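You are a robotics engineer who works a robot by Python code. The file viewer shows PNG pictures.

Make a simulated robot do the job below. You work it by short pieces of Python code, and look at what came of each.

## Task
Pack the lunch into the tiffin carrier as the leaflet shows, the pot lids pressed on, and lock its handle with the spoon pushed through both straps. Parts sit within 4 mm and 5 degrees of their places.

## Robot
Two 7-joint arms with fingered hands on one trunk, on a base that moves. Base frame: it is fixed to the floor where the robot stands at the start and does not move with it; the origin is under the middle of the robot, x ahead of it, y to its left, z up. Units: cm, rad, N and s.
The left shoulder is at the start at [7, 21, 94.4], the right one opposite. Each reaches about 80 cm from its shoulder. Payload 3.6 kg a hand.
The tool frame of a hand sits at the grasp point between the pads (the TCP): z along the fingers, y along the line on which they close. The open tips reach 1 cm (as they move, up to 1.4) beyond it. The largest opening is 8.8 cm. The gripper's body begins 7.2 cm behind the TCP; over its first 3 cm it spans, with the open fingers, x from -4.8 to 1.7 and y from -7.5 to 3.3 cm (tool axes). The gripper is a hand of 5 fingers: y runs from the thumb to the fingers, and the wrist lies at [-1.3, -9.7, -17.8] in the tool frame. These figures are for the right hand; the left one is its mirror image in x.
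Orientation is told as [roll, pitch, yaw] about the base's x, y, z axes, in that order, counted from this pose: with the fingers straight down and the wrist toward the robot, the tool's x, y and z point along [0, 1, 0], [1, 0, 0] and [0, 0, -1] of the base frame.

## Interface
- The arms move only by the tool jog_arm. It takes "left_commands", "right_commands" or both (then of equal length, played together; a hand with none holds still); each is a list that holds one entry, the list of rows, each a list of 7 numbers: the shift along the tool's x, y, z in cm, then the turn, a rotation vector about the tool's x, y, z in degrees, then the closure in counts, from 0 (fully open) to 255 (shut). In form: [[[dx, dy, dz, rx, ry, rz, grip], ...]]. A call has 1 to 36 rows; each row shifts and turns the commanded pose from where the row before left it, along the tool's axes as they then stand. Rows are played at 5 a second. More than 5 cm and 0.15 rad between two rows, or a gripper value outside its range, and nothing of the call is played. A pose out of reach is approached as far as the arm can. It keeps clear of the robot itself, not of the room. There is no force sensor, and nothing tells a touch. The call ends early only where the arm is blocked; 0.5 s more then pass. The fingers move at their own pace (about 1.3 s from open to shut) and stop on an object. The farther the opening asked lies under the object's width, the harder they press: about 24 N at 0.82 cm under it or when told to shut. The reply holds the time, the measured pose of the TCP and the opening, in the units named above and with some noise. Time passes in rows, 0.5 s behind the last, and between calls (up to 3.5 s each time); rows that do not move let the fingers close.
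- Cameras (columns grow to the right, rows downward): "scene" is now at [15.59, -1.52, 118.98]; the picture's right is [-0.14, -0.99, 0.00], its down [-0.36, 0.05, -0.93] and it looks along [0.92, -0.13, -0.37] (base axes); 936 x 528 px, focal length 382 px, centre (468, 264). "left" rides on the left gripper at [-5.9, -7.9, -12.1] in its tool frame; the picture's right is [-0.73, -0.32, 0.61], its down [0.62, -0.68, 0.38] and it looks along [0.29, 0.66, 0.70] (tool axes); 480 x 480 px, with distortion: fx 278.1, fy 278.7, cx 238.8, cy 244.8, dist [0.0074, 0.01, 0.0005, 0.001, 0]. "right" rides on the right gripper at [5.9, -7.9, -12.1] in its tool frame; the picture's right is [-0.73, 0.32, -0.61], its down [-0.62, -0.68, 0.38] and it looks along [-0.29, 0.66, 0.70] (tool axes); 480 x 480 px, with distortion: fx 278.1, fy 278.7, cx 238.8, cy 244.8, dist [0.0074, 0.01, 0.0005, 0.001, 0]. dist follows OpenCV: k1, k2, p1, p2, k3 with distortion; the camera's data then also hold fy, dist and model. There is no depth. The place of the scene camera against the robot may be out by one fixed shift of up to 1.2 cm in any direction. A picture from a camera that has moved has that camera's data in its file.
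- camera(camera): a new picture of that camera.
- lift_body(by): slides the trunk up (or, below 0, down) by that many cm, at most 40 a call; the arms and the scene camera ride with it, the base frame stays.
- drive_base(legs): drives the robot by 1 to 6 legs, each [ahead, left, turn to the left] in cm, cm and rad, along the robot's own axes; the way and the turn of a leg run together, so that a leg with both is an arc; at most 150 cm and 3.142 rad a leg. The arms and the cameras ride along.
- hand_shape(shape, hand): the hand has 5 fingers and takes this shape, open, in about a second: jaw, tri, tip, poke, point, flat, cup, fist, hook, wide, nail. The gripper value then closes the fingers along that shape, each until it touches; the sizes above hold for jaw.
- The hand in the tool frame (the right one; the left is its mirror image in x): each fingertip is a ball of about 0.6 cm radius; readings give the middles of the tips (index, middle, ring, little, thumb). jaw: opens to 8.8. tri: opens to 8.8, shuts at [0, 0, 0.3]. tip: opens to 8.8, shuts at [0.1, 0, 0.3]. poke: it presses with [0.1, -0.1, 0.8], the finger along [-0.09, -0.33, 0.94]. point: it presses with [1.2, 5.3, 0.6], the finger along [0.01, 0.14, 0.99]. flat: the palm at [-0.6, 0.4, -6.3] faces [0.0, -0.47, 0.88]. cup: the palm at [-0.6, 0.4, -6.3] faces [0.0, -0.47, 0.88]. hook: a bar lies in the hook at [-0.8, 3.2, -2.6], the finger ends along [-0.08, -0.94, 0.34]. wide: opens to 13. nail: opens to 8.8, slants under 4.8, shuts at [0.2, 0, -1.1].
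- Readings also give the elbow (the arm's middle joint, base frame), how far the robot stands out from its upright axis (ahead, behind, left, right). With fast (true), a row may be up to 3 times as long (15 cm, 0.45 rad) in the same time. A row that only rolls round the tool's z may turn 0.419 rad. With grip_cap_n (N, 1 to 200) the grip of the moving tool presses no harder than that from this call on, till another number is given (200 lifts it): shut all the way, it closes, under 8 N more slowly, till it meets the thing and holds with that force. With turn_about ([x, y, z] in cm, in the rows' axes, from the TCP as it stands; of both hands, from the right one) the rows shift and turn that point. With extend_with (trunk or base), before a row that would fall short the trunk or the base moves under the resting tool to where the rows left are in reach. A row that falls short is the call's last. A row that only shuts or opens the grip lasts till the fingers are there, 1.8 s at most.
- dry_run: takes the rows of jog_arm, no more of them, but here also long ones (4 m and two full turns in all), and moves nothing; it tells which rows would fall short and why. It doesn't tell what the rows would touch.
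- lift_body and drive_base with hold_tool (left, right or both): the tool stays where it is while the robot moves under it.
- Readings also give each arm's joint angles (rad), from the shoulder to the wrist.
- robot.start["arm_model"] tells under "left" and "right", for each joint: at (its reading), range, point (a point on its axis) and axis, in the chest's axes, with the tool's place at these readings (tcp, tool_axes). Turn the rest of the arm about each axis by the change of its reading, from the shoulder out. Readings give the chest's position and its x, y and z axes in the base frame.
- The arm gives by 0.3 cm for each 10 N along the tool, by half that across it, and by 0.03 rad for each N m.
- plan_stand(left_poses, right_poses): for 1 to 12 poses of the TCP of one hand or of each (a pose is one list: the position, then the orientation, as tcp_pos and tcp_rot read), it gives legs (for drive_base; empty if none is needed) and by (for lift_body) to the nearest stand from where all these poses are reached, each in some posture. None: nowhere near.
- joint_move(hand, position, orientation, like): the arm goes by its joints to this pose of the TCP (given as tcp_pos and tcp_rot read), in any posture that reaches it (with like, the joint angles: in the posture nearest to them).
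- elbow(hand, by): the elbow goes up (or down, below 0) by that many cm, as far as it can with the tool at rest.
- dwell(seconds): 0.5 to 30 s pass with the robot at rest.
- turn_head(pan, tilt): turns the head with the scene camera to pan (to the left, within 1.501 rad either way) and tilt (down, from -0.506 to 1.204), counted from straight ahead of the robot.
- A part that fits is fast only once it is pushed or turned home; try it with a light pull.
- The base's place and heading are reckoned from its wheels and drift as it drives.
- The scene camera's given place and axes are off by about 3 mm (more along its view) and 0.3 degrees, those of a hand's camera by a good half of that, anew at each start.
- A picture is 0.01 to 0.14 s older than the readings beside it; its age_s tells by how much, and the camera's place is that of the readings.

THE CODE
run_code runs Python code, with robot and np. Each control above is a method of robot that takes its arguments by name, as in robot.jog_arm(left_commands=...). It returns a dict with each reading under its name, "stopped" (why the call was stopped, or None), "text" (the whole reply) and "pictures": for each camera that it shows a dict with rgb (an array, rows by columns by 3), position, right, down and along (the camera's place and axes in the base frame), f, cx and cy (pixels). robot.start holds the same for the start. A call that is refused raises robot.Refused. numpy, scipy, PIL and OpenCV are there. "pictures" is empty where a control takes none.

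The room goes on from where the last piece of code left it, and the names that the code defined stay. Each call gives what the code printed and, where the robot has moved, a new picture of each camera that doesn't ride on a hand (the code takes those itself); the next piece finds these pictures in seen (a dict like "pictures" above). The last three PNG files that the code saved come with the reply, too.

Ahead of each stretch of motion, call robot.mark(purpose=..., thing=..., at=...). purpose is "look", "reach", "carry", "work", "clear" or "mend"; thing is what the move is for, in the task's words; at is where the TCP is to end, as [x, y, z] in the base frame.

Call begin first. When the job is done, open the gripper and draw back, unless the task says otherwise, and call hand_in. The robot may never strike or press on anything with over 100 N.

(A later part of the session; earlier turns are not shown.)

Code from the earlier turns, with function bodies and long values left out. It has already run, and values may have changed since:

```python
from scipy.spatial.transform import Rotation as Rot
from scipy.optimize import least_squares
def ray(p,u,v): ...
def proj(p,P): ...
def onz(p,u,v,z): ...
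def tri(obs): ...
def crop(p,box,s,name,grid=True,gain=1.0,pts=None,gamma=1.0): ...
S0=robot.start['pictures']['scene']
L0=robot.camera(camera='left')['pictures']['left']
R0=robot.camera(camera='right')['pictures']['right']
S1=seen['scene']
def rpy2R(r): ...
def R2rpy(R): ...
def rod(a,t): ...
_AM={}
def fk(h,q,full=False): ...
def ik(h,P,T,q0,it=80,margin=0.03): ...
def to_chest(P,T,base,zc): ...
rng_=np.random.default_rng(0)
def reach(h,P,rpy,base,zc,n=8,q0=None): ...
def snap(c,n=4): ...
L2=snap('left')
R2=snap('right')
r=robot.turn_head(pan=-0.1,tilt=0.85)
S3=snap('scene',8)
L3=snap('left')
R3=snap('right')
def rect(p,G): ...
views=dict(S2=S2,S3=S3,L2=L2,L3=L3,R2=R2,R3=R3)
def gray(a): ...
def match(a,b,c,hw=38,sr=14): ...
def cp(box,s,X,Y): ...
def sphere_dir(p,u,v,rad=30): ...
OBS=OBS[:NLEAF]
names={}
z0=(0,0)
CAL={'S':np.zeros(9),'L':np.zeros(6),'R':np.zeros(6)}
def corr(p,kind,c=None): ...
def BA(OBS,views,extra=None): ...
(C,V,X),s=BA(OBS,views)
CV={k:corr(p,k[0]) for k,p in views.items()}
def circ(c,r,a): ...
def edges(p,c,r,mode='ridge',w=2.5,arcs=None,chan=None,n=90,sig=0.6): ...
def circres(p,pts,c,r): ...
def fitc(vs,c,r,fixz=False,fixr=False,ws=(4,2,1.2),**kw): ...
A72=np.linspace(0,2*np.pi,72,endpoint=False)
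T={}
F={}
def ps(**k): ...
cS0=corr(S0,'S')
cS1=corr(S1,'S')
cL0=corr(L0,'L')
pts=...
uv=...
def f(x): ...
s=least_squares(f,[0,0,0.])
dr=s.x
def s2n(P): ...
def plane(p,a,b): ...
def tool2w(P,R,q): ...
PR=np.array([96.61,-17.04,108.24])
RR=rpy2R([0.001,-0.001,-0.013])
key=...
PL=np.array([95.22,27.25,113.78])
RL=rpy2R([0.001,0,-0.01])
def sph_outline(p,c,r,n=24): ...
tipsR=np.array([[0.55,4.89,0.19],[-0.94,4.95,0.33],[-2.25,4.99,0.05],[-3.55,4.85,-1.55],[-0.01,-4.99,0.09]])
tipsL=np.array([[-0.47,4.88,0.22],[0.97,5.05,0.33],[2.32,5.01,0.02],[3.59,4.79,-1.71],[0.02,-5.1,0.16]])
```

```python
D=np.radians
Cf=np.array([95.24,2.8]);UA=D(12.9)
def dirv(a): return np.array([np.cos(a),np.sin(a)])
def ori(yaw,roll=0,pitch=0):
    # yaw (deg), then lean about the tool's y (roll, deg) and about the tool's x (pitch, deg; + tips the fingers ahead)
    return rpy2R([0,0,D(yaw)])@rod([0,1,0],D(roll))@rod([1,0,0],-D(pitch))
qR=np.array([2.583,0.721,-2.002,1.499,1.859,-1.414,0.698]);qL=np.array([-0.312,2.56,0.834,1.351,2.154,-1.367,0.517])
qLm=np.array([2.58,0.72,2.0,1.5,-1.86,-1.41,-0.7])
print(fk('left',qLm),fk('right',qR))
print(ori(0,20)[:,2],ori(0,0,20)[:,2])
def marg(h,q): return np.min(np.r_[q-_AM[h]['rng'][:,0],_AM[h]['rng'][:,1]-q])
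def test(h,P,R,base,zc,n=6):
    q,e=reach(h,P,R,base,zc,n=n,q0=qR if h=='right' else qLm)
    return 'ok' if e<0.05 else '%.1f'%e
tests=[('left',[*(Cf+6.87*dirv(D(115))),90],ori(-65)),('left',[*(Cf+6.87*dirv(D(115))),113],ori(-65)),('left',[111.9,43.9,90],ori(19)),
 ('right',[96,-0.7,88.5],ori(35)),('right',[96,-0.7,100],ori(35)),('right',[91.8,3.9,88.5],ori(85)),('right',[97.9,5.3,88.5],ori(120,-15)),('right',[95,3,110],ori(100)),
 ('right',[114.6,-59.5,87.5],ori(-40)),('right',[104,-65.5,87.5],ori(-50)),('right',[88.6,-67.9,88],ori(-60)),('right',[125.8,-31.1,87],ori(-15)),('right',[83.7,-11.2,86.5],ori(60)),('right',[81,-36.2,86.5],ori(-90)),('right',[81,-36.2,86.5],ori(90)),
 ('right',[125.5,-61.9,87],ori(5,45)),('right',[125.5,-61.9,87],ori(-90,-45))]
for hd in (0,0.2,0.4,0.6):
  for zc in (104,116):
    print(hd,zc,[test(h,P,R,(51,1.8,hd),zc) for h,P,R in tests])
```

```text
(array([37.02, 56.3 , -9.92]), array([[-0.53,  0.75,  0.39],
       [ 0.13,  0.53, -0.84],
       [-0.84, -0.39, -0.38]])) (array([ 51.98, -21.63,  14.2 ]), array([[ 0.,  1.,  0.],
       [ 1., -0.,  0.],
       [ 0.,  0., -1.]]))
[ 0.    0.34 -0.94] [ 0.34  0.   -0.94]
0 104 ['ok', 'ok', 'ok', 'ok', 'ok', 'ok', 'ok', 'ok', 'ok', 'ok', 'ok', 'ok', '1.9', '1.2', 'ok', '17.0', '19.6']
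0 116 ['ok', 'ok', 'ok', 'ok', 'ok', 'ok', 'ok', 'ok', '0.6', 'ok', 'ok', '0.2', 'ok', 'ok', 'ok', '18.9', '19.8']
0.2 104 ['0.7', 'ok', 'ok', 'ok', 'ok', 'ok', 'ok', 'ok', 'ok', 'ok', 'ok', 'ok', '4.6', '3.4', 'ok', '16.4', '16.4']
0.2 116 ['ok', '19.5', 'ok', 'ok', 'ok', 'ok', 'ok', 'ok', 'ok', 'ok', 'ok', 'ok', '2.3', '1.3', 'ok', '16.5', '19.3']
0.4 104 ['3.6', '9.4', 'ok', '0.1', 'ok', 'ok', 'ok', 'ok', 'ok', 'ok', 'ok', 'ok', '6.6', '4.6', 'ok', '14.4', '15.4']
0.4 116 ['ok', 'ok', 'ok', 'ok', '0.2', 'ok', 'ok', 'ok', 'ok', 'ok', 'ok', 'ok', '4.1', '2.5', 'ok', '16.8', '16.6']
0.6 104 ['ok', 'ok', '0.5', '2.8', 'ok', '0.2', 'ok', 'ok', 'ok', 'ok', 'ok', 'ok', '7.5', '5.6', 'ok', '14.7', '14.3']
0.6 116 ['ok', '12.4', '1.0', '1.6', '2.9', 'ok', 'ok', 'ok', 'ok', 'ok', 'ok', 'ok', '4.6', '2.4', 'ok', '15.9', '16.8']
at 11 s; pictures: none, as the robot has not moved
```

```python
from scipy.spatial.transform import Slerp
LAST=dict(r)  # last full reading
MOUNT={}
def _mount(lst):
    ts=[];Rs=[]
    for p,P,R in lst:
        A=np.array([p['right'],p['down'],p['along']]).T
        ts.append(R.T@(p['position']-P));Rs.append(R.T@A)
    return np.mean(ts,0),Rot.from_matrix(Rs).mean().as_matrix()
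MLOG={'right':[(R2,PR,RR),(R3,np.array([96.79,-17.12,130.19]),rpy2R([0,.001,-.01])),(R0,np.array([52.43,-21.55,108.16]),rpy2R([0,.001,0])),(R0,np.array([52.45,-21.54,108.19]),rpy2R([0,.001,0]))],
      'left':[(L2,PL,RL),(L3,np.array([95.38,27.23,135.59]),rpy2R([0.001,.002,-.01])),(L0,np.array([50.68,22.75,113.64]),rpy2R([-.002,.001,.001])),(L0,np.array([50.71,22.75,113.68]),rpy2R([-.002,.001,.001]))]}
def pose_from_cam(h,p):
    p=p.get('raw',p);t,Rm=_mount(MLOG[h]);A=np.array([p['right'],p['down'],p['along']]).T
    u,_,vt=np.linalg.svd(A);R=(u@vt)@Rm.T;return p['position']-R@t,R
def read(h): return np.array(LAST[h+'_tcp_pos'],float),rpy2R(LAST[h+'_tcp_rot'])
def pose(h):
    return pose_from_cam(h,robot.camera(camera=h)['pictures'][h])
GRIP={'left':0,'right':0}
def g_of(w): return float(np.clip(255*(1-w/8.8),0,255))
def traj(P0,R0_,g0,wps,smooth=1.6):
    # wps: (P,R,grip,cm per row); None keeps the value
    Ps=[np.array(P0,float)];Rs=[R0_];gs=[g0];ts=[0.]
    for w in wps:
        P,R,g,v=(list(w)+[None]*4)[:4]
        P=Ps[-1] if P is None else np.array(P,float);R=Rs[-1] if R is None else R;g=gs[-1] if g is None else g;v=v or 4.0
        ang=Rot.from_matrix(R@Rs[-1].T).magnitude()
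        ts.append(ts[-1]+max(np.linalg.norm(P-Ps[-1])/v,ang/min(0.135,0.05*v+0.01),abs(g-gs[-1])/45,1e-3));Ps.append(P);Rs.append(R);gs.append(g)
    n=max(1,int(np.ceil(ts[-1]+smooth-1e-6)));ts=np.array(ts)*(n-smooth)/ts[-1] if n>smooth else np.array(ts)*1e-3
    sl=Slerp(ts,Rot.from_matrix(Rs));Ps=np.array(Ps);out=[]
    for k in range(1,n+1):
        tt=np.clip(k-np.linspace(0,smooth,9),0,ts[-1])
        out.append((np.array([np.interp(tt,ts,Ps[:,i]).mean() for i in range(3)]),sl(tt).mean().as_matrix(),float(np.interp(tt,ts,gs).mean())))
    out[-1]=(Ps[-1],Rs[-1],gs[-1])
    return out
def rows_of(P0,R0_,tr):
    rows=[];P,R=P0,R0_
    for Pn,Rn,g in tr:
        rows.append([*map(float,R.T@(Pn-P)),*map(float,np.degrees(Rot.from_matrix(R.T@Rn).as_rotvec())),int(round(g))]);P,R=Pn,Rn
    return rows
def show(h):
    P,R=pose(h)
    print(h,'t',LAST['clock'],'P',P,'rpy',np.degrees(R2rpy(R)),'w',LAST[h+'_grip_width'],'q',LAST[h+'_joint angles'],'stop',LAST['stopped'])
def upd(r):
    LAST.update({k:v for k,v in r.items() if k!='pictures'})
    for h in ('left','right'):
        if h+'_tcp_pos' in r:
            p=robot.camera(camera=h)['pictures'][h];p={k:v for k,v in p.items() if k!='rgb'}
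            MLOG[h].append((p,*read(h)))
    return r
def go(h,wps,smooth=1.6,start=None,**kw):
    P0,R0_=start or pose(h)
    tr=traj(P0,R0_,GRIP[h],wps,smooth);rows=rows_of(P0,R0_,tr)
    for i in range(0,len(rows),36):
        r=upd(robot.jog_arm(**{h+'_commands':[rows[i:i+36]]},**kw))
        if r['stopped']: print('STOPPED',r['stopped']);break
    GRIP[h]=tr[-1][2];P,R=pose(h)
    print('rows',len(rows),'err',P-tr[-1][0],np.degrees(Rot.from_matrix(R@tr[-1][1].T).as_rotvec()));show(h)
    return r
def grip(h,g,n=1,**kw):
    r=upd(robot.jog_arm(**{h+'_commands':[[[0,0,0,0,0,0,int(round(g))]]*n]},**kw));GRIP[h]=g
    print('w',r[h+'_grip_width'],r[h+'_fingertips'],r['stopped']);return r
def dry(h,wps,start=None):
    P0,R0_=start or pose(h)
    tr=[];Pp,Rp=P0,R0_
    for w in wps:
        Pp=Pp if w[0] is None else np.array(w[0],float);Rp=Rp if w[1] is None else w[1];tr.append((Pp,Rp,GRIP[h]))
    return robot.dry_run(**{h+'_commands':[rows_of(P0,R0_,tr)]})['text']
def tier_tcp(c,R,z,xc=1.2,yc=6.75): 
    P=np.array([c[0],c[1],z],float)-xc*R[:,0]-yc*R[:,1];P[2]=z;return P
Ra=ori(-20);Rb=ori(-65)
print(pose('left'),read('left'))
print(dry('left',[(tier_tcp(T['t1'][0],Ra,97),Ra),(tier_tcp(T['t1'][0],Ra,89),Ra),(tier_tcp(T['t1'][0],Ra,100),Ra),(tier_tcp(Cf,Rb,112),Rb),(tier_tcp(Cf,Rb,89),Rb)]))
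print('basket',tri([(cS0,80,229),(CV['L3'],240,462)]),onz(CV['S3'],62,338,85.7),onz(CV['S3'],20,378,85.7),onz(cS0,94,294,85.7),tri([(cS0,2,190),(CV['L3'],143,466)]))
```

```text
(array([ 95.31,  27.28, 135.63]), array([[ 0.01,  1.  , -0.  ],
       [ 1.  , -0.01, -0.  ],
       [-0.  , -0.  , -1.  ]])) (array([ 95.38,  27.23, 135.59]), array([[ 0.01,  1.  , -0.  ],
       [ 1.  , -0.01,  0.  ],
       [ 0.  , -0.  , -1.  ]]))
left hand would fall short: row 5 (row 5: joint 1, 2 at its end (1 is at the shoulder); short by 4.1 cm and 0.0 rad; another posture of the arm reaches the last pose; with extend_with the robot looks for a place from which the rows are in reach)
left fingertips at the last pose, as now bent (base frame): [[92.8, 3.7, 88.9], [94.1, 4.2, 88.8], [95.4, 4.8, 89.1], [96.5, 5.6, 90.7], [89.1, 12.9, 89.0]]
basket (array([93.69, 59.64, 98.22]), [0.2, 0.2]) [93.57 60.83 85.7 ] [87.51 62.9  85.7 ] [92.18 60.54 85.7 ] (array([100.23,  75.93, 104.95]), [0.47, 0.47])
at 11 s; pictures: scene
```

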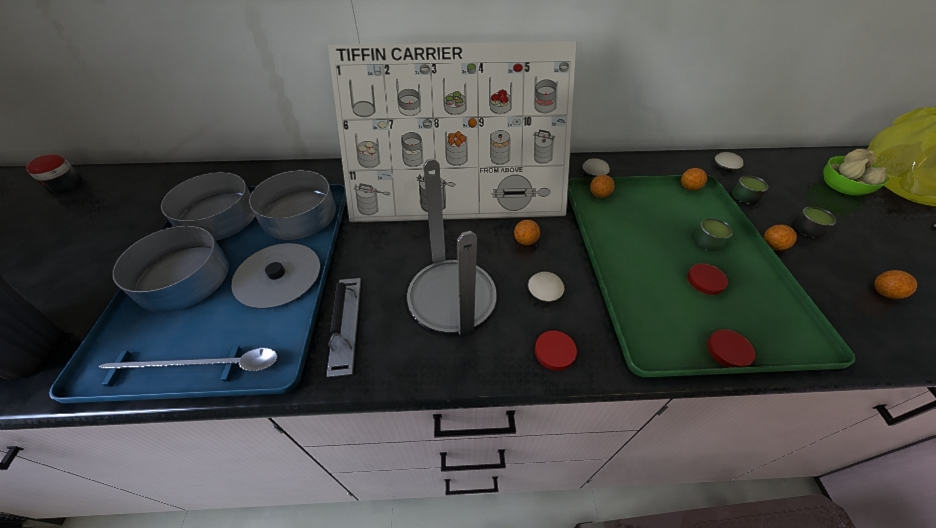

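```python
def base_now():
    c=np.array(LAST['chest position']);b=LAST['robot x, y, heading'];return (c[0],c[1],b[2]),c[2]
def sols(h,P,R,base,zc,n=40):
    p,t=to_chest(P,R,base,zc);out=[]
    for k in range(n):
        q,e=ik(h,p,t,rng_.uniform(_AM[h]['rng'][:,0],_AM[h]['rng'][:,1]))
        if e<0.05: out.append(q)
    return out
def follow(h,q,path,base,zc,step=3.):
    # returns worst error, least margin, final q; keeps away from joint ends in the null space
    worst=0;mm=9;m=_AM[h];mid=m['rng'].mean(1);half=(m['rng'][:,1]-m['rng'][:,0])/2
    for (Pa,Ra_),(Pb,Rb_) in zip(path[:-1],path[1:]):
        Pa=np.array(Pa,float);Pb=np.array(Pb,float);rv=Rot.from_matrix(Rb_@Ra_.T).as_rotvec()
        n=int(max(np.linalg.norm(Pb-Pa)/step,np.linalg.norm(rv)/.12))+1
        for k in range(1,n+1):
            p,t=to_chest(Pa+(Pb-Pa)*k/n,Rot.from_rotvec(rv*k/n).as_matrix()@Ra_,base,zc)
            q,e=ik(h,p,t,q-0.12*((q-mid)/half)**7);worst=max(worst,e);mm=min(mm,marg(h,q))
    return round(worst,2),round(mm,2),q
base,zc=base_now()
path=[(tier_tcp(T['t1'][0],Ra,101),Ra),(tier_tcp(T['t1'][0],Ra,89),Ra),(tier_tcp(T['t1'][0],Ra,100),Ra),(tier_tcp(Cf,Rb,112),Rb),(tier_tcp(Cf,Rb,89),Rb)]
for q in sorted(sols('left',*path[0],base,zc,40),key=lambda q:q[0]):
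    print(q,fk('left',q,True)[2][3],follow('left',q,path,base,zc))
```

```text
[-1.12  1.72  1.14  1.64  1.74 -0.94 -0.17] [13.66 51.01  2.01] (np.float64(3.23), np.float64(0.03), array([-1.12,  2.54,  0.72,  2.03,  1.33, -0.22,  0.43]))
[-1.12  1.72  1.14  1.64 -1.41  0.94  2.97] [13.67 51.01  2.01] (np.float64(3.59), np.float64(0.03), array([-1.12,  2.54,  0.7 ,  1.98, -1.22,  0.18,  2.97]))
[-0.95  1.73  0.94  1.64  1.77 -0.91 -0.18] [13.65 50.95  2.83] (np.float64(3.23), np.float64(0.03), array([-1.12,  2.54,  0.72,  2.03,  1.33, -0.22,  0.43]))
[-0.51  2.54 -0.35  1.64  0.52  0.48  1.69] [21.16 39.33 20.23] (np.float64(3.59), np.float64(0.03), array([-1.12,  2.54,  0.7 ,  1.98, -1.22,  0.18,  2.97]))
[-0.51  2.53 -0.35  1.64  0.51  0.48  1.7 ] [21.09 39.42 20.2 ] (np.float64(3.59), np.float64(0.03), array([-1.12,  2.54,  0.7 ,  1.98, -1.22,  0.18,  2.97]))
[-0.5   1.87  0.33  1.64  1.98 -0.74 -0.25] [14.01 50.03  7.57] (np.float64(3.23), np.float64(0.03), array([-1.12,  2.54,  0.72,  2.03,  1.33, -0.22,  0.43]))
[-0.47  1.91  0.26  1.64  2.03 -0.71 -0.27] [14.16 49.74  8.48] (np.float64(3.23), np.float64(0.03), array([-1.12,  2.54,  0.72,  2.03,  1.33, -0.22,  0.43]))
[-0.43  2.31 -0.17  1.64 -0.19  0.44  2.24] [17.84 44.02 17.32] (np.float64(3.59), np.float64(0.03), array([-1.12,  2.54,  0.7 ,  1.98, -1.22,  0.18,  2.97]))
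[-0.41  2.06  0.05  1.64  2.3  -0.57 -0.43] [15.19 48.01 12.33] (np.float64(3.23), np.float64(0.03), array([-1.12,  2.54,  0.72,  2.03,  1.33, -0.22,  0.43]))
[ 0.56  1.16 -0.15  1.64  1.34 -1.38 -0.18] [15.96 48.98 -9.17] (np.float64(0.02), np.float64(0.03), array([ 1.2 ,  0.72, -1.43,  1.93,  1.23, -0.92,  0.08]))
[ 1.08  1.41 -0.93  1.64  1.6  -1.09 -0.15] [13.98 50.94 -1.85] (np.float64(0.0), np.float64(0.06), array([ 1.22,  0.73, -1.45,  1.93,  1.23, -0.91,  0.09]))
[ 2.   -0.08  1.98  1.64 -1.36 -1.37 -1.92] [35.2  21.38 11.92] (np.float64(14.13), np.float64(0.03), array([ 1.83, -0.37,  2.54,  1.41, -1.46, -1.38, -2.15]))
[ 2.21  0.04  2.22  1.64 -1.57 -1.12 -1.95] [32.34 24.74 16.84] (np.float64(14.13), np.float64(0.03), array([ 1.83, -0.37,  2.54,  1.41, -1.46, -1.38, -2.15]))
[ 2.24  1.4  -2.26  1.64 -1.36  0.9   2.96] [13.66 50.92  3.1 ] (np.float64(0.76), np.float64(0.03), array([ 2.05,  0.39, -2.54,  1.9 , -1.07,  0.1 ,  2.97]))
[2.35 0.17 2.39 1.64 1.38 0.92 1.22] [29.47 28.32 19.57] (np.float64(14.13), np.float64(0.03), array([ 1.83, -0.37,  2.54,  1.41,  1.69,  1.38,  0.99]))
[ 2.37  0.2   2.42  1.64 -1.8  -0.89 -1.92] [28.98 28.94 19.89] (np.float64(14.13), np.float64(0.03), array([ 1.83, -0.37,  2.54,  1.41, -1.46, -1.38, -2.15]))
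[ 2.44  0.28  2.51  1.64 -1.92 -0.78 -1.87] [27.28 31.13 20.71] (np.float64(14.13), np.float64(0.03), array([ 1.83, -0.37,  2.54,  1.41, -1.46, -1.38, -2.15]))
[ 2.44  0.28  2.51  1.64 -1.92 -0.78 -1.87] [27.28 31.13 20.71] (np.float64(14.13), np.float64(0.03), array([ 1.83, -0.37,  2.54,  1.41, -1.46, -1.38, -2.15]))
[ 2.44  0.28  2.51  1.64 -1.93 -0.78 -1.87] [27.14 31.31 20.76] (np.float64(14.13), np.float64(0.03), array([ 1.83, -0.37,  2.54,  1.41, -1.46, -1.38, -2.15]))
[2.45 0.3  2.53 1.64 1.19 0.76 1.28] [26.89 31.64 20.83] (np.float64(14.13), np.float64(0.03), array([ 1.83, -0.37,  2.54,  1.41,  1.69,  1.38,  0.99]))
[2.46 0.3  2.53 1.64 1.18 0.75 1.28] [26.79 31.77 20.86] (np.float64(14.13), np.float64(0.03), array([ 1.83, -0.37,  2.54,  1.41,  1.69,  1.38,  0.99]))
[2.46 0.31 2.53 1.64 1.18 0.75 1.29] [26.71 31.87 20.88] (np.float64(14.13), np.float64(0.03), array([ 1.83, -0.37,  2.54,  1.41,  1.69,  1.38,  0.99]))
[2.46 0.31 2.53 1.64 1.18 0.75 1.29] [26.71 31.87 20.88] (np.float64(14.13), np.float64(0.03), array([ 1.83, -0.37,  2.54,  1.41,  1.69,  1.38,  0.99]))
[ 2.46  1.36 -2.53  1.64  1.85 -0.84 -0.2 ] [13.7  50.69  4.78] (np.float64(0.01), np.float64(0.08), array([ 1.66,  0.67, -2.  ,  1.93,  1.36, -0.56,  0.23]))
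at 11 s; pictures: none, as the robot has not moved
```

```python
def from_chest(p,base,zc): return np.array(p)@rod([0,0,1],base[2]).T+[base[0],base[1],zc]
def jpath(h,q0,q1,base,zc,n=8):
    for s in np.linspace(0,1,n+1):
        P,R,pts,_=fk(h,q0+(q1-q0)*s,True);print(round(s,2),'tcp',from_chest(P,base,zc),'wrist',from_chest(pts[5],base,zc),'elbow',from_chest(pts[3],base,zc))
Ppre=tier_tcp(T['t1'][0],Ra,103)
q1,e=ik('left',*to_chest(Ppre,Ra,base,zc),np.array([1.2,1.45,-1.1,1.64,1.6,-1.09,-0.15]));print(q1,e)
jpath('left',np.array(LAST['left_joint angles']),q1,base,zc)
```

```text
[ 1.25  1.41 -1.06  1.63  1.62 -1.12 -0.15] 0.0014174226714704524
0.0 tcp [ 94.91  27.1  135.85] wrist [ 85.22  28.48 153.62] elbow [ 61.79  40.89 141.23]
0.12 tcp [ 92.98  38.8  136.78] wrist [ 81.86  38.35 153.74] elbow [ 56.95  45.01 139.9 ]
0.25 tcp [ 89.98  48.87 134.82] wrist [ 78.37  47.45 151.41] elbow [ 52.91  48.69 137.04]
0.38 tcp [ 87.35  56.31 130.13] wrist [ 75.81  54.9  146.76] elbow [ 50.16  51.78 133.02]
0.5 tcp [ 86.22  60.49 123.63] wrist [ 74.99  59.97 140.52] elbow [ 49.01  54.18 128.38]
0.62 tcp [ 87.02  61.28 116.64] wrist [ 76.27  62.21 133.82] elbow [ 49.57  55.79 123.71]
0.75 tcp [ 89.52  58.97 110.4 ] wrist [ 79.39  61.5  127.8 ] elbow [ 51.73  56.58 119.66]
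0.88 tcp [ 92.99  54.26 105.77] wrist [ 83.6   58.09 123.34] elbow [ 55.13  56.56 116.73]
1.0 tcp [ 96.55  48.07 103.  ] wrist [ 87.87  52.56 120.78] elbow [ 59.31  55.77 115.31]
at 11 s; pictures: none, as the robot has not moved
```

```python
def jmove(h,P,R,like):
    r=upd(robot.joint_move(hand=h,position=[float(x) for x in P],orientation=[float(x) for x in R2rpy(R)],like=[float(x) for x in like]));show(h);return r
def mark(p,t,at): robot.mark(purpose=p,thing=t,at=[round(float(x),1) for x in at])
Pg=tier_tcp(T['t1'][0],Ra,88.9)
mark('reach','first tier of the tiffin carrier',Pg)
jmove('left',Ppre,Ra,q1)
go('left',[(tier_tcp(T['t1'][0],Ra,94.5),Ra,g_of(4.2),2.5)])
print(LAST['left_fingertips'])
L4=corr(snap('left'),'L');S4=corr(snap('scene'),'S')
crop(L4,(0,0,480,480),2.5,'a.png',gain=1.3,pts=proj(L4,circ(T['t1'][0],T['t1'][1],A72)))
crop(S4,(0,100,330,400),4,'b.png',gain=1.6)
```

```text
left t 14.8 P [ 96.62  48.06 103.02] rpy [  0.08   0.06 -19.81] w 8.77 q [1.077, 1.403, -0.874, 1.649, 1.59, -1.145, -0.138] stop None
rows 6 err [-0.    0.14 -0.08] [0.05 0.06 0.13]
left t 16.6 P [96.54 48.21 94.42] rpy [  0.02   0.08 -19.87] w 3.84 q [0.901, 1.415, -0.948, 1.648, 1.573, -0.897, -0.171] stop None
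[[-0.49, 2.43, 0.4], [0.92, 2.55, 0.37], [2.39, 2.69, 0.0], [3.46, 2.98, -1.02], [-0.07, -2.43, 0.19]]
at 17 s; pictures: scene, a.png, b.png
```

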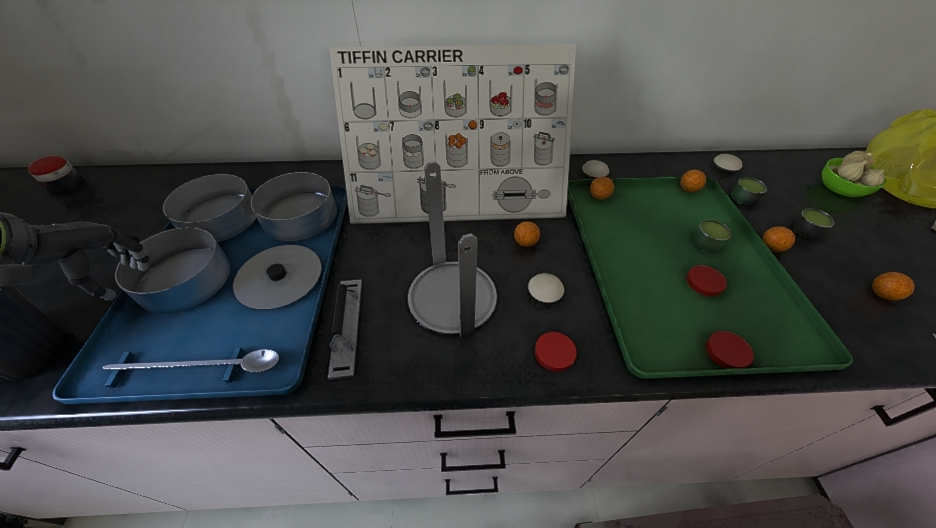

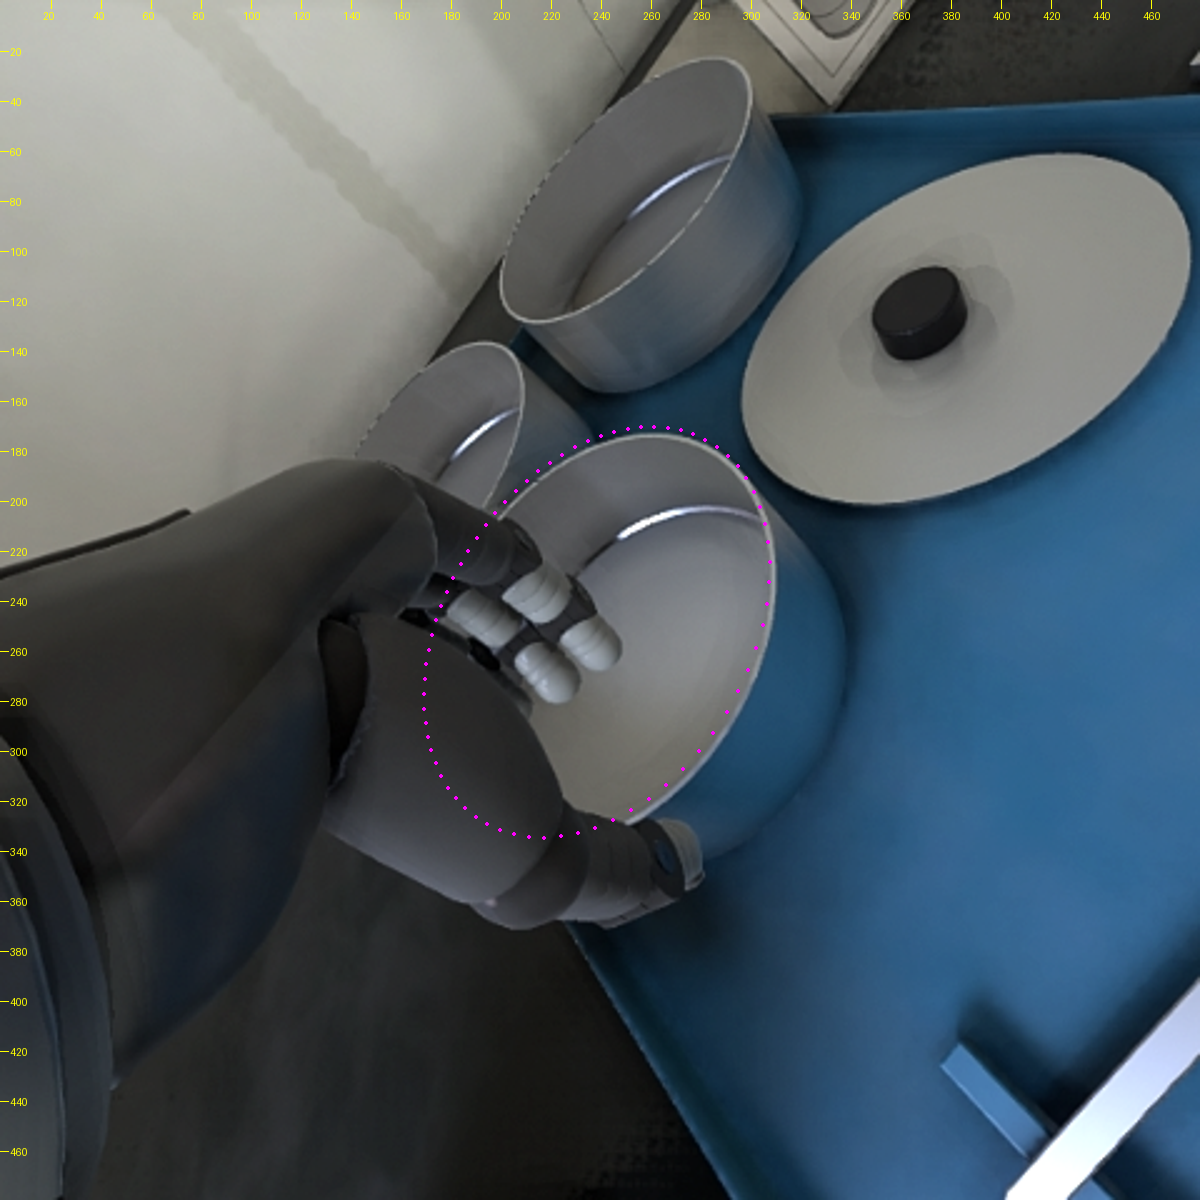

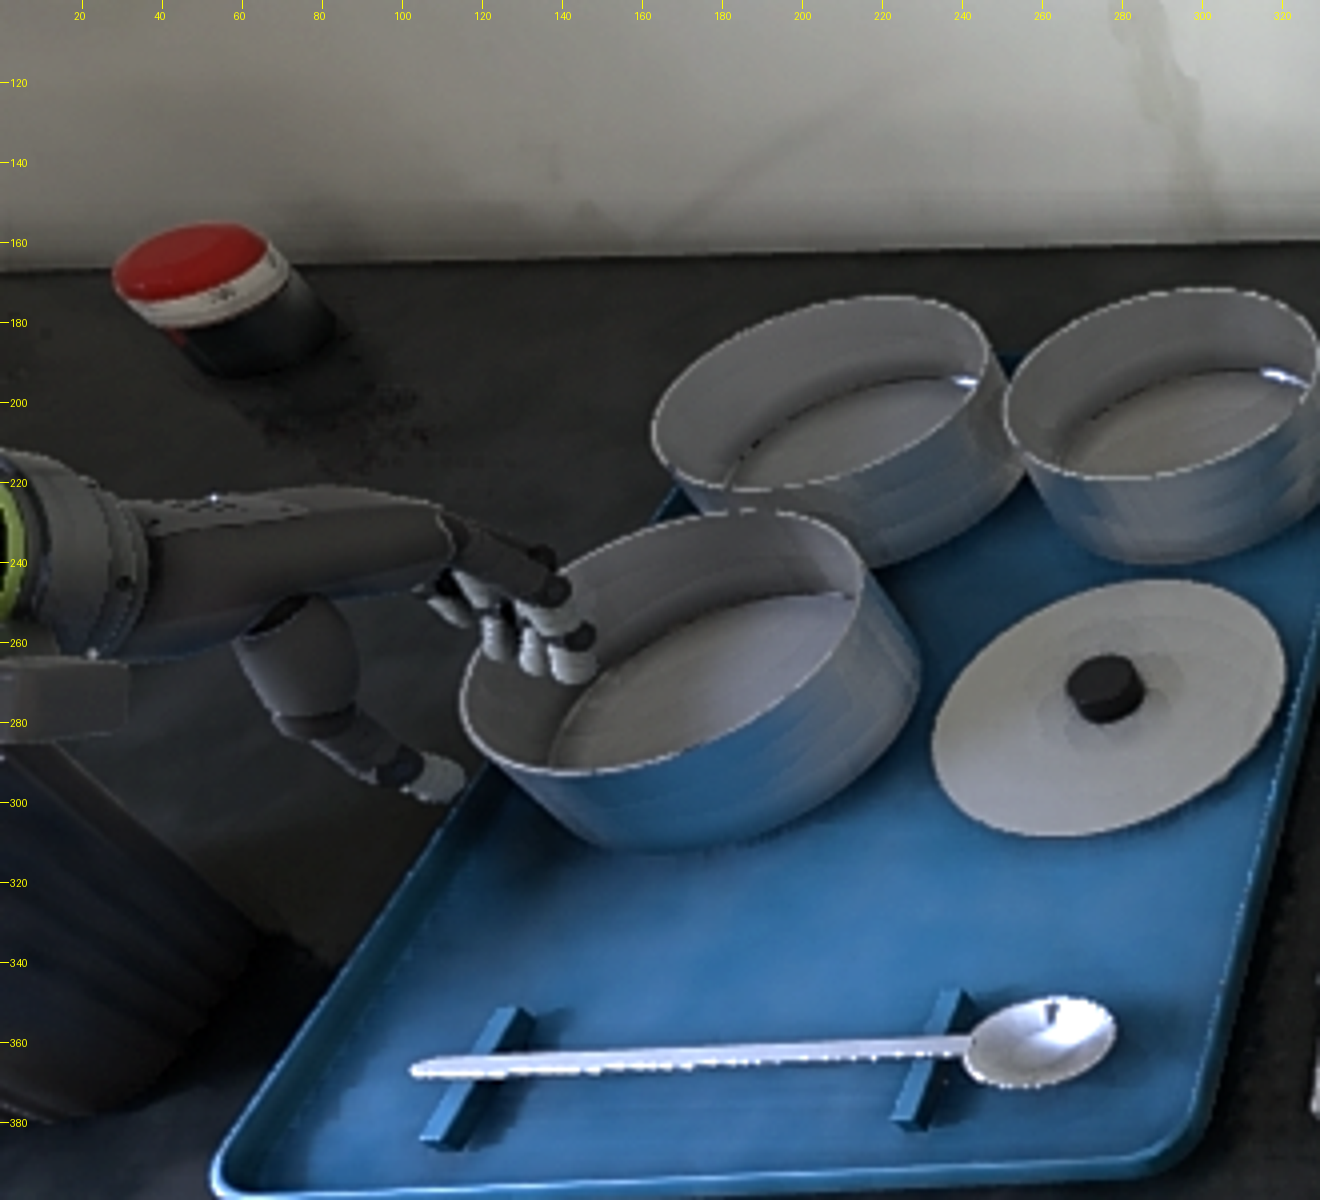

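```python
views['L4']=L4['raw'];views['S4']=S4['raw'];CV['L4']=L4;CV['S4']=S4
CIRC={}
def addc(name,c,r,vs,w=1.5,**kw):
    e=CIRC.setdefault(name,dict(x=np.r_[c,r],obs={}))
    for v in vs:
        k,o_=(v if isinstance(v,tuple) else (v,{}))
        cc,rr,_,_=fitc([(CV[k],o_)],c,r,fixr=True,ws=(5,3,2),**kw)
        pts=edges(CV[k],cc,rr,w=w,**{**kw,**o_});res=circres(CV[k],pts,cc,rr);e['obs'][k]=pts[abs(res)<0.7]
addc('t1',*T['t1'][:2],['S2','S3',('S4',dict(arcs=[(150,380)])),('L4',dict(arcs=[(190,380)])),('L3',dict(arcs=[(190,360)]))])
addc('t2',*T['t2'][:2],['S2','S3','S4','L3'])
addc('t3',*T['t3'][:2],['S2','S3','S4','L2','L3','L4'])
addc('lid',*T['lid'][:2],['S2','S3','S4','L2','L3','L4'],mode='fall',chan=[1,0,0])
addc('ring',*T['ring'][:2],['S2','S3','S4'],mode='fall')
addc('l2',*F['l2'][:2],['S2','S3','S4','R3'],mode='fall',chan=[1,0,0])
addc('l1',*F['l1'][:2],['S2','S3','S4'],mode='fall',chan=[1,0,0])
OBS[names['rest1']]['L4']=cp(z0,2.5,952,1054)
def BA2(OBS,CIRC,views,sv=(.04,.0008)):
    X0=np.array([tri([(corr(views[k],k[0]),*q) for k,q in d.items()])[0] for d in OBS])
    keys=list(views);nv=len(keys);cn=list(CIRC);nc=len(cn)
    idx={k:[i for i,d in enumerate(OBS) if k in d] for k in keys};uv={k:np.array([OBS[i][k] for i in idx[k]]) for k in keys}
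    def un(x): return dict(S=x[:9],L=x[9:15],R=x[15:21]),x[21:21+6*nv].reshape(nv,6),x[21+6*nv:21+6*nv+4*nc].reshape(nc,4),x[21+6*nv+4*nc:].reshape(-1,3)
    ang={}
    for n in cn:
        for k,pts in CIRC[n]['obs'].items():
            p=corr(views[k],k[0]);x=CIRC[n]['x'];W_=np.array([onz(p,*q,x[2]) for q in pts]);ang[n,k]=np.arctan2(W_[:,1]-x[1],W_[:,0]-x[0])
    def f(x):
        C,V,K,X=un(x);r=[]
        for j,k in enumerate(keys):
            c=C[k[0]].copy();c[:6]+=V[j];p=corr(views[k],k[0],c)
            if idx[k]: r.append((proj(p,X[idx[k]])-uv[k]).ravel()/0.4)
            for i,n in enumerate(cn):
                if k in CIRC[n]['obs']:
                    a=ang[n,k];q0=proj(p,circ(K[i,:3],K[i,3],a-.02));q1=proj(p,circ(K[i,:3],K[i,3],a+.02));t=q1-q0;t/=np.linalg.norm(t,axis=1)[:,None]
                    e=CIRC[n]['obs'][k]-(q0+q1)/2;r.append((e[:,0]*t[:,1]-e[:,1]*t[:,0])/1.0)
        r+= [C['S'][:3]/[.3,.3,.45],C['S'][3:6]/.005,C['S'][6:]/.6]
        for h in 'LR': r+=[C[h][:3]/[.16,.16,.25],C[h][3:]/.003]
        r.append((V/np.repeat(sv,3)).ravel())
        return np.concatenate(r)
    s=least_squares(f,np.r_[CAL['S'],CAL['L'],CAL['R'],np.zeros(6*nv),np.ravel([CIRC[n]['x'] for n in cn]),X0.ravel()],loss='soft_l1',f_scale=2)
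    C,V,K,X=un(s.x)
    print({k:np.round(v*np.r_[[1]*3,[57.3]*3,[1]*(len(v)-6)],2) for k,v in C.items()});print('rms',np.sqrt(np.mean(s.fun**2)))
    for k,v in zip(keys,V):print(k,v*[1,1,1,57,57,57])
    sd=np.sqrt(np.diag(np.linalg.inv(s.jac.T@s.jac)));sK=un(sd)[2]
    for n,k,e in zip(cn,K,sK):print(n,k,e)
    return C,V,dict(zip(cn,K)),X
C,V,K,X=BA2(OBS,CIRC,views)
print(LAST['chest position'],S4['raw']['position'],S3['position'])
```

```text
{'S': array([ 0.01,  0.25,  0.13, -0.1 ,  0.01, -0.21, -0.05,  0.1 , -0.3 ]), 'L': array([-0.03,  0.14,  0.02,  0.  ,  0.21, -0.04]), 'R': array([ 0.14, -0.04,  0.12, -0.21, -0.08, -0.26])}
rms 6.5540883115257005
S2 [-0.01  0.    0.01 -0.04  0.01 -0.01]
S3 [ 0.   -0.01 -0.01  0.03 -0.   -0.  ]
L2 [ 0.01  0.02  0.04 -0.01 -0.01  0.02]
L3 [ 0.02  0.01 -0.01  0.   -0.01  0.  ]
R2 [-0.02 -0.02  0.07  0.02 -0.02  0.03]
R3 [ 0.03  0.02 -0.07 -0.03  0.02 -0.05]
L4 [-0.03 -0.03 -0.03  0.01  0.02 -0.03]
S4 [ 0.01  0.01  0.01  0.01 -0.    0.01]
t1 [103.41  47.17  91.16   6.92] [0.13 0.13 0.16 0.02]
t2 [118.61  46.29  91.16   6.87] [0.14 0.14 0.17 0.02]
t3 [117.72  30.87  91.17   6.9 ] [0.13 0.12 0.16 0.01]
lid [102.58  31.77  86.17   7.03] [0.13 0.12 0.16 0.01]
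ring [95.42  2.76 86.04  7.22] [0.17 0.12 0.2  0.02]
l2 [ 93.83 -39.65  86.85   2.93] [0.17 0.17 0.2  0.01]
l1 [ 83.75 -11.33  86.47   2.91] [0.16 0.14 0.2  0.01]
[44.65, 5.14, 116.78] [ 58.28   4.18 136.67] [ 58.29   4.07 136.2 ]
at 17 s; pictures: none, as the robot has not moved
```

```python
for n,i in names.items():
    print(n,{k:np.round(proj(corr(views[k],k[0],C[k[0]]),X[i])[0]-q,1).tolist() for k,q in OBS[i].items()})
```

```text
o1 {'S2': [0.0, 0.3], 'S3': [0.0, -0.1], 'R2': [-0.0, -0.5], 'R3': [0.0, 0.5]}
o2 {'S2': [-0.2, 0.3], 'S3': [0.2, -0.2], 'R2': [-0.4, -0.5], 'R3': [0.3, 0.6]}
o3 {'S2': [-0.1, 0.2], 'S3': [0.1, -0.2]}
o4 {'S3': [0.2, -0.6], 'R2': [-1.1, -0.7], 'R3': [0.5, 0.8]}
hFR {'S3': [-0.3, -0.3], 'S2': [-0.2, 0.6], 'L3': [0.1, 0.0], 'L2': [-0.1, -0.1]}
hFL {'S3': [-0.1, -0.2], 'L3': [0.0, 0.1], 'L2': [-0.1, 0.1]}
hNL {'S3': [-0.0, -0.2], 'S2': [-0.1, 0.4]}
hNR {'S3': [0.0, -0.2], 'S2': [-0.1, 0.4]}
slotN {'S3': [0.0, -0.3], 'S2': [-0.1, 0.4]}
holeF {'S3': [0.0, -0.3], 'S2': [-0.1, 0.3]}
holeN {'S3': [-0.5, -0.3], 'S2': [0.2, 0.3]}
rest1 {'L3': [-51.2, -24.5], 'L2': [-53.1, -36.0], 'S2': [-0.4, 23.4], 'S3': [-9.5, 0.6], 'L4': [1.8, -110.7]}
rest2 {'L3': [0.4, -0.4], 'S2': [0.1, 0.2], 'S3': [-0.9, 1.7]}
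knob {'L3': [-0.3, 0.3], 'L2': [-0.1, 0.2], 'S2': [-0.0, -0.1], 'S3': [0.4, 0.3]}
at 17 s; pictures: none, as the robot has not moved
```

```python
del OBS[names['rest1']]['L4']; del OBS[names['rest2']]['S3']
C,V,K,X=BA2(OBS,CIRC,views)
CAL.update(C);CV={k:corr(p,k[0]) for k,p in views.items()}
for n,i in names.items():print(n,X[i])
```

```text
{'S': array([ 0.  ,  0.29,  0.15, -0.01,  0.08, -0.18, -0.14,  0.13, -0.37]), 'L': array([-0.01,  0.07, -0.03, -0.08,  0.27, -0.  ]), 'R': array([ 0.14,  0.03,  0.11, -0.22, -0.08, -0.24])}
rms 0.22349882697339
S2 [-0.01  0.    0.01 -0.04  0.01 -0.03]
S3 [-0.   -0.01 -0.01  0.03 -0.    0.01]
L2 [ 0.01  0.02  0.03 -0.02  0.    0.01]
L3 [ 0.02 -0.    0.01  0.01 -0.   -0.01]
R2 [-0.02 -0.02  0.07  0.02 -0.02  0.03]
R3 [ 0.03  0.02 -0.06 -0.03  0.02 -0.05]
L4 [-0.03 -0.01 -0.05  0.01  0.01 -0.  ]
S4 [ 0.01  0.01  0.    0.   -0.01  0.01]
t1 [103.39  47.09  91.14   6.91] [0.13 0.12 0.16 0.02]
t2 [118.54  46.18  91.17   6.87] [0.14 0.13 0.17 0.02]
t3 [117.67  30.8   91.16   6.9 ] [0.13 0.12 0.16 0.01]
lid [102.52  31.7   86.16   7.03] [0.13 0.12 0.16 0.01]
ring [95.39  2.73 85.99  7.22] [0.17 0.12 0.19 0.02]
l2 [ 93.77 -39.72  86.78   2.94] [0.17 0.17 0.2  0.01]
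l1 [ 83.72 -11.36  86.38   2.91] [0.16 0.14 0.2  0.01]
o1 [106.56 -11.74  87.47]
o2 [117.72 -29.56  88.01]
o3 [118.17 -49.29  87.95]
o4 [100.55 -56.49  87.78]
hFR [100.33  17.73  85.83]
hFL [100.33  21.27  85.82]
hNL [83.26 21.12 85.49]
hNR [83.01 17.47 85.87]
slotN [84.36 19.36 85.63]
holeF [102.94   4.41 104.14]
holeN [ 88.16   1.01 104.21]
rest1 [88.67 34.13 86.6 ]
rest2 [83.88 34.47 86.5 ]
knob [102.42  31.65  87.49]
at 17 s; pictures: none, as the robot has not moved
```

```python
ct1=K['t1'][:3].copy()
Pg=tier_tcp(ct1,Ra,88.6)
go('left',[(Pg,Ra,g_of(3.4),1.8)])
grip('left',255)
Lg=corr(snap('left'),'L')
mark('carry','first tier into the frame',tier_tcp(Cf,Rb,88.7))
go('left',[(Pg+[0,0,7.5],Ra,None,2.0)])
print(LAST['left_fingertips'])
L5=corr(snap('left'),'L');S5=corr(snap('scene'),'S')
crop(Lg,(120,60,420,400),3,'c.png',gain=1.3,pts=proj(Lg,circ(ct1,6.9,A72)))
crop(L5,(120,60,420,400),3,'a.png',gain=1.3,pts=proj(L5,circ(ct1+[0,0,7.5],6.9,A72)))
crop(S5,(0,100,330,400),4,'b.png',gain=1.6,pts=proj(S5,circ(ct1+[0,0,7.5],6.9,A72)))
```

```text
rows 5 err [-0.1  -0.11  0.18] [-0.16  0.14 -0.39]
left t 18.1 P [96.53 48.16 88.78] rpy [ -0.2    0.08 -20.39] w 3.37 q [0.803, 1.37, -0.99, 1.592, 1.562, -0.766, -0.223] stop None
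w 0.0 [[-0.68, 0.29, 0.41], [0.94, 0.21, 0.2], [2.22, 0.25, 0.13], [3.55, 0.35, -1.06], [-0.13, -0.68, 0.31]] None
rows 6 err [-0.03 -0.01 -0.19] [-0.06 -0.01  0.16]
left t 21.9 P [96.61 48.26 95.91] rpy [ -0.06  -0.03 -19.84] w 0.0 q [0.906, 1.412, -0.906, 1.646, 1.576, -0.942, -0.171] stop None
[[-0.53, 0.32, 0.36], [0.79, 0.09, 0.27], [2.31, 0.02, 0.06], [3.56, 0.16, -1.14], [-0.19, -0.61, 0.19]]
at 22 s; pictures: scene, c.png, a.png, b.png
```

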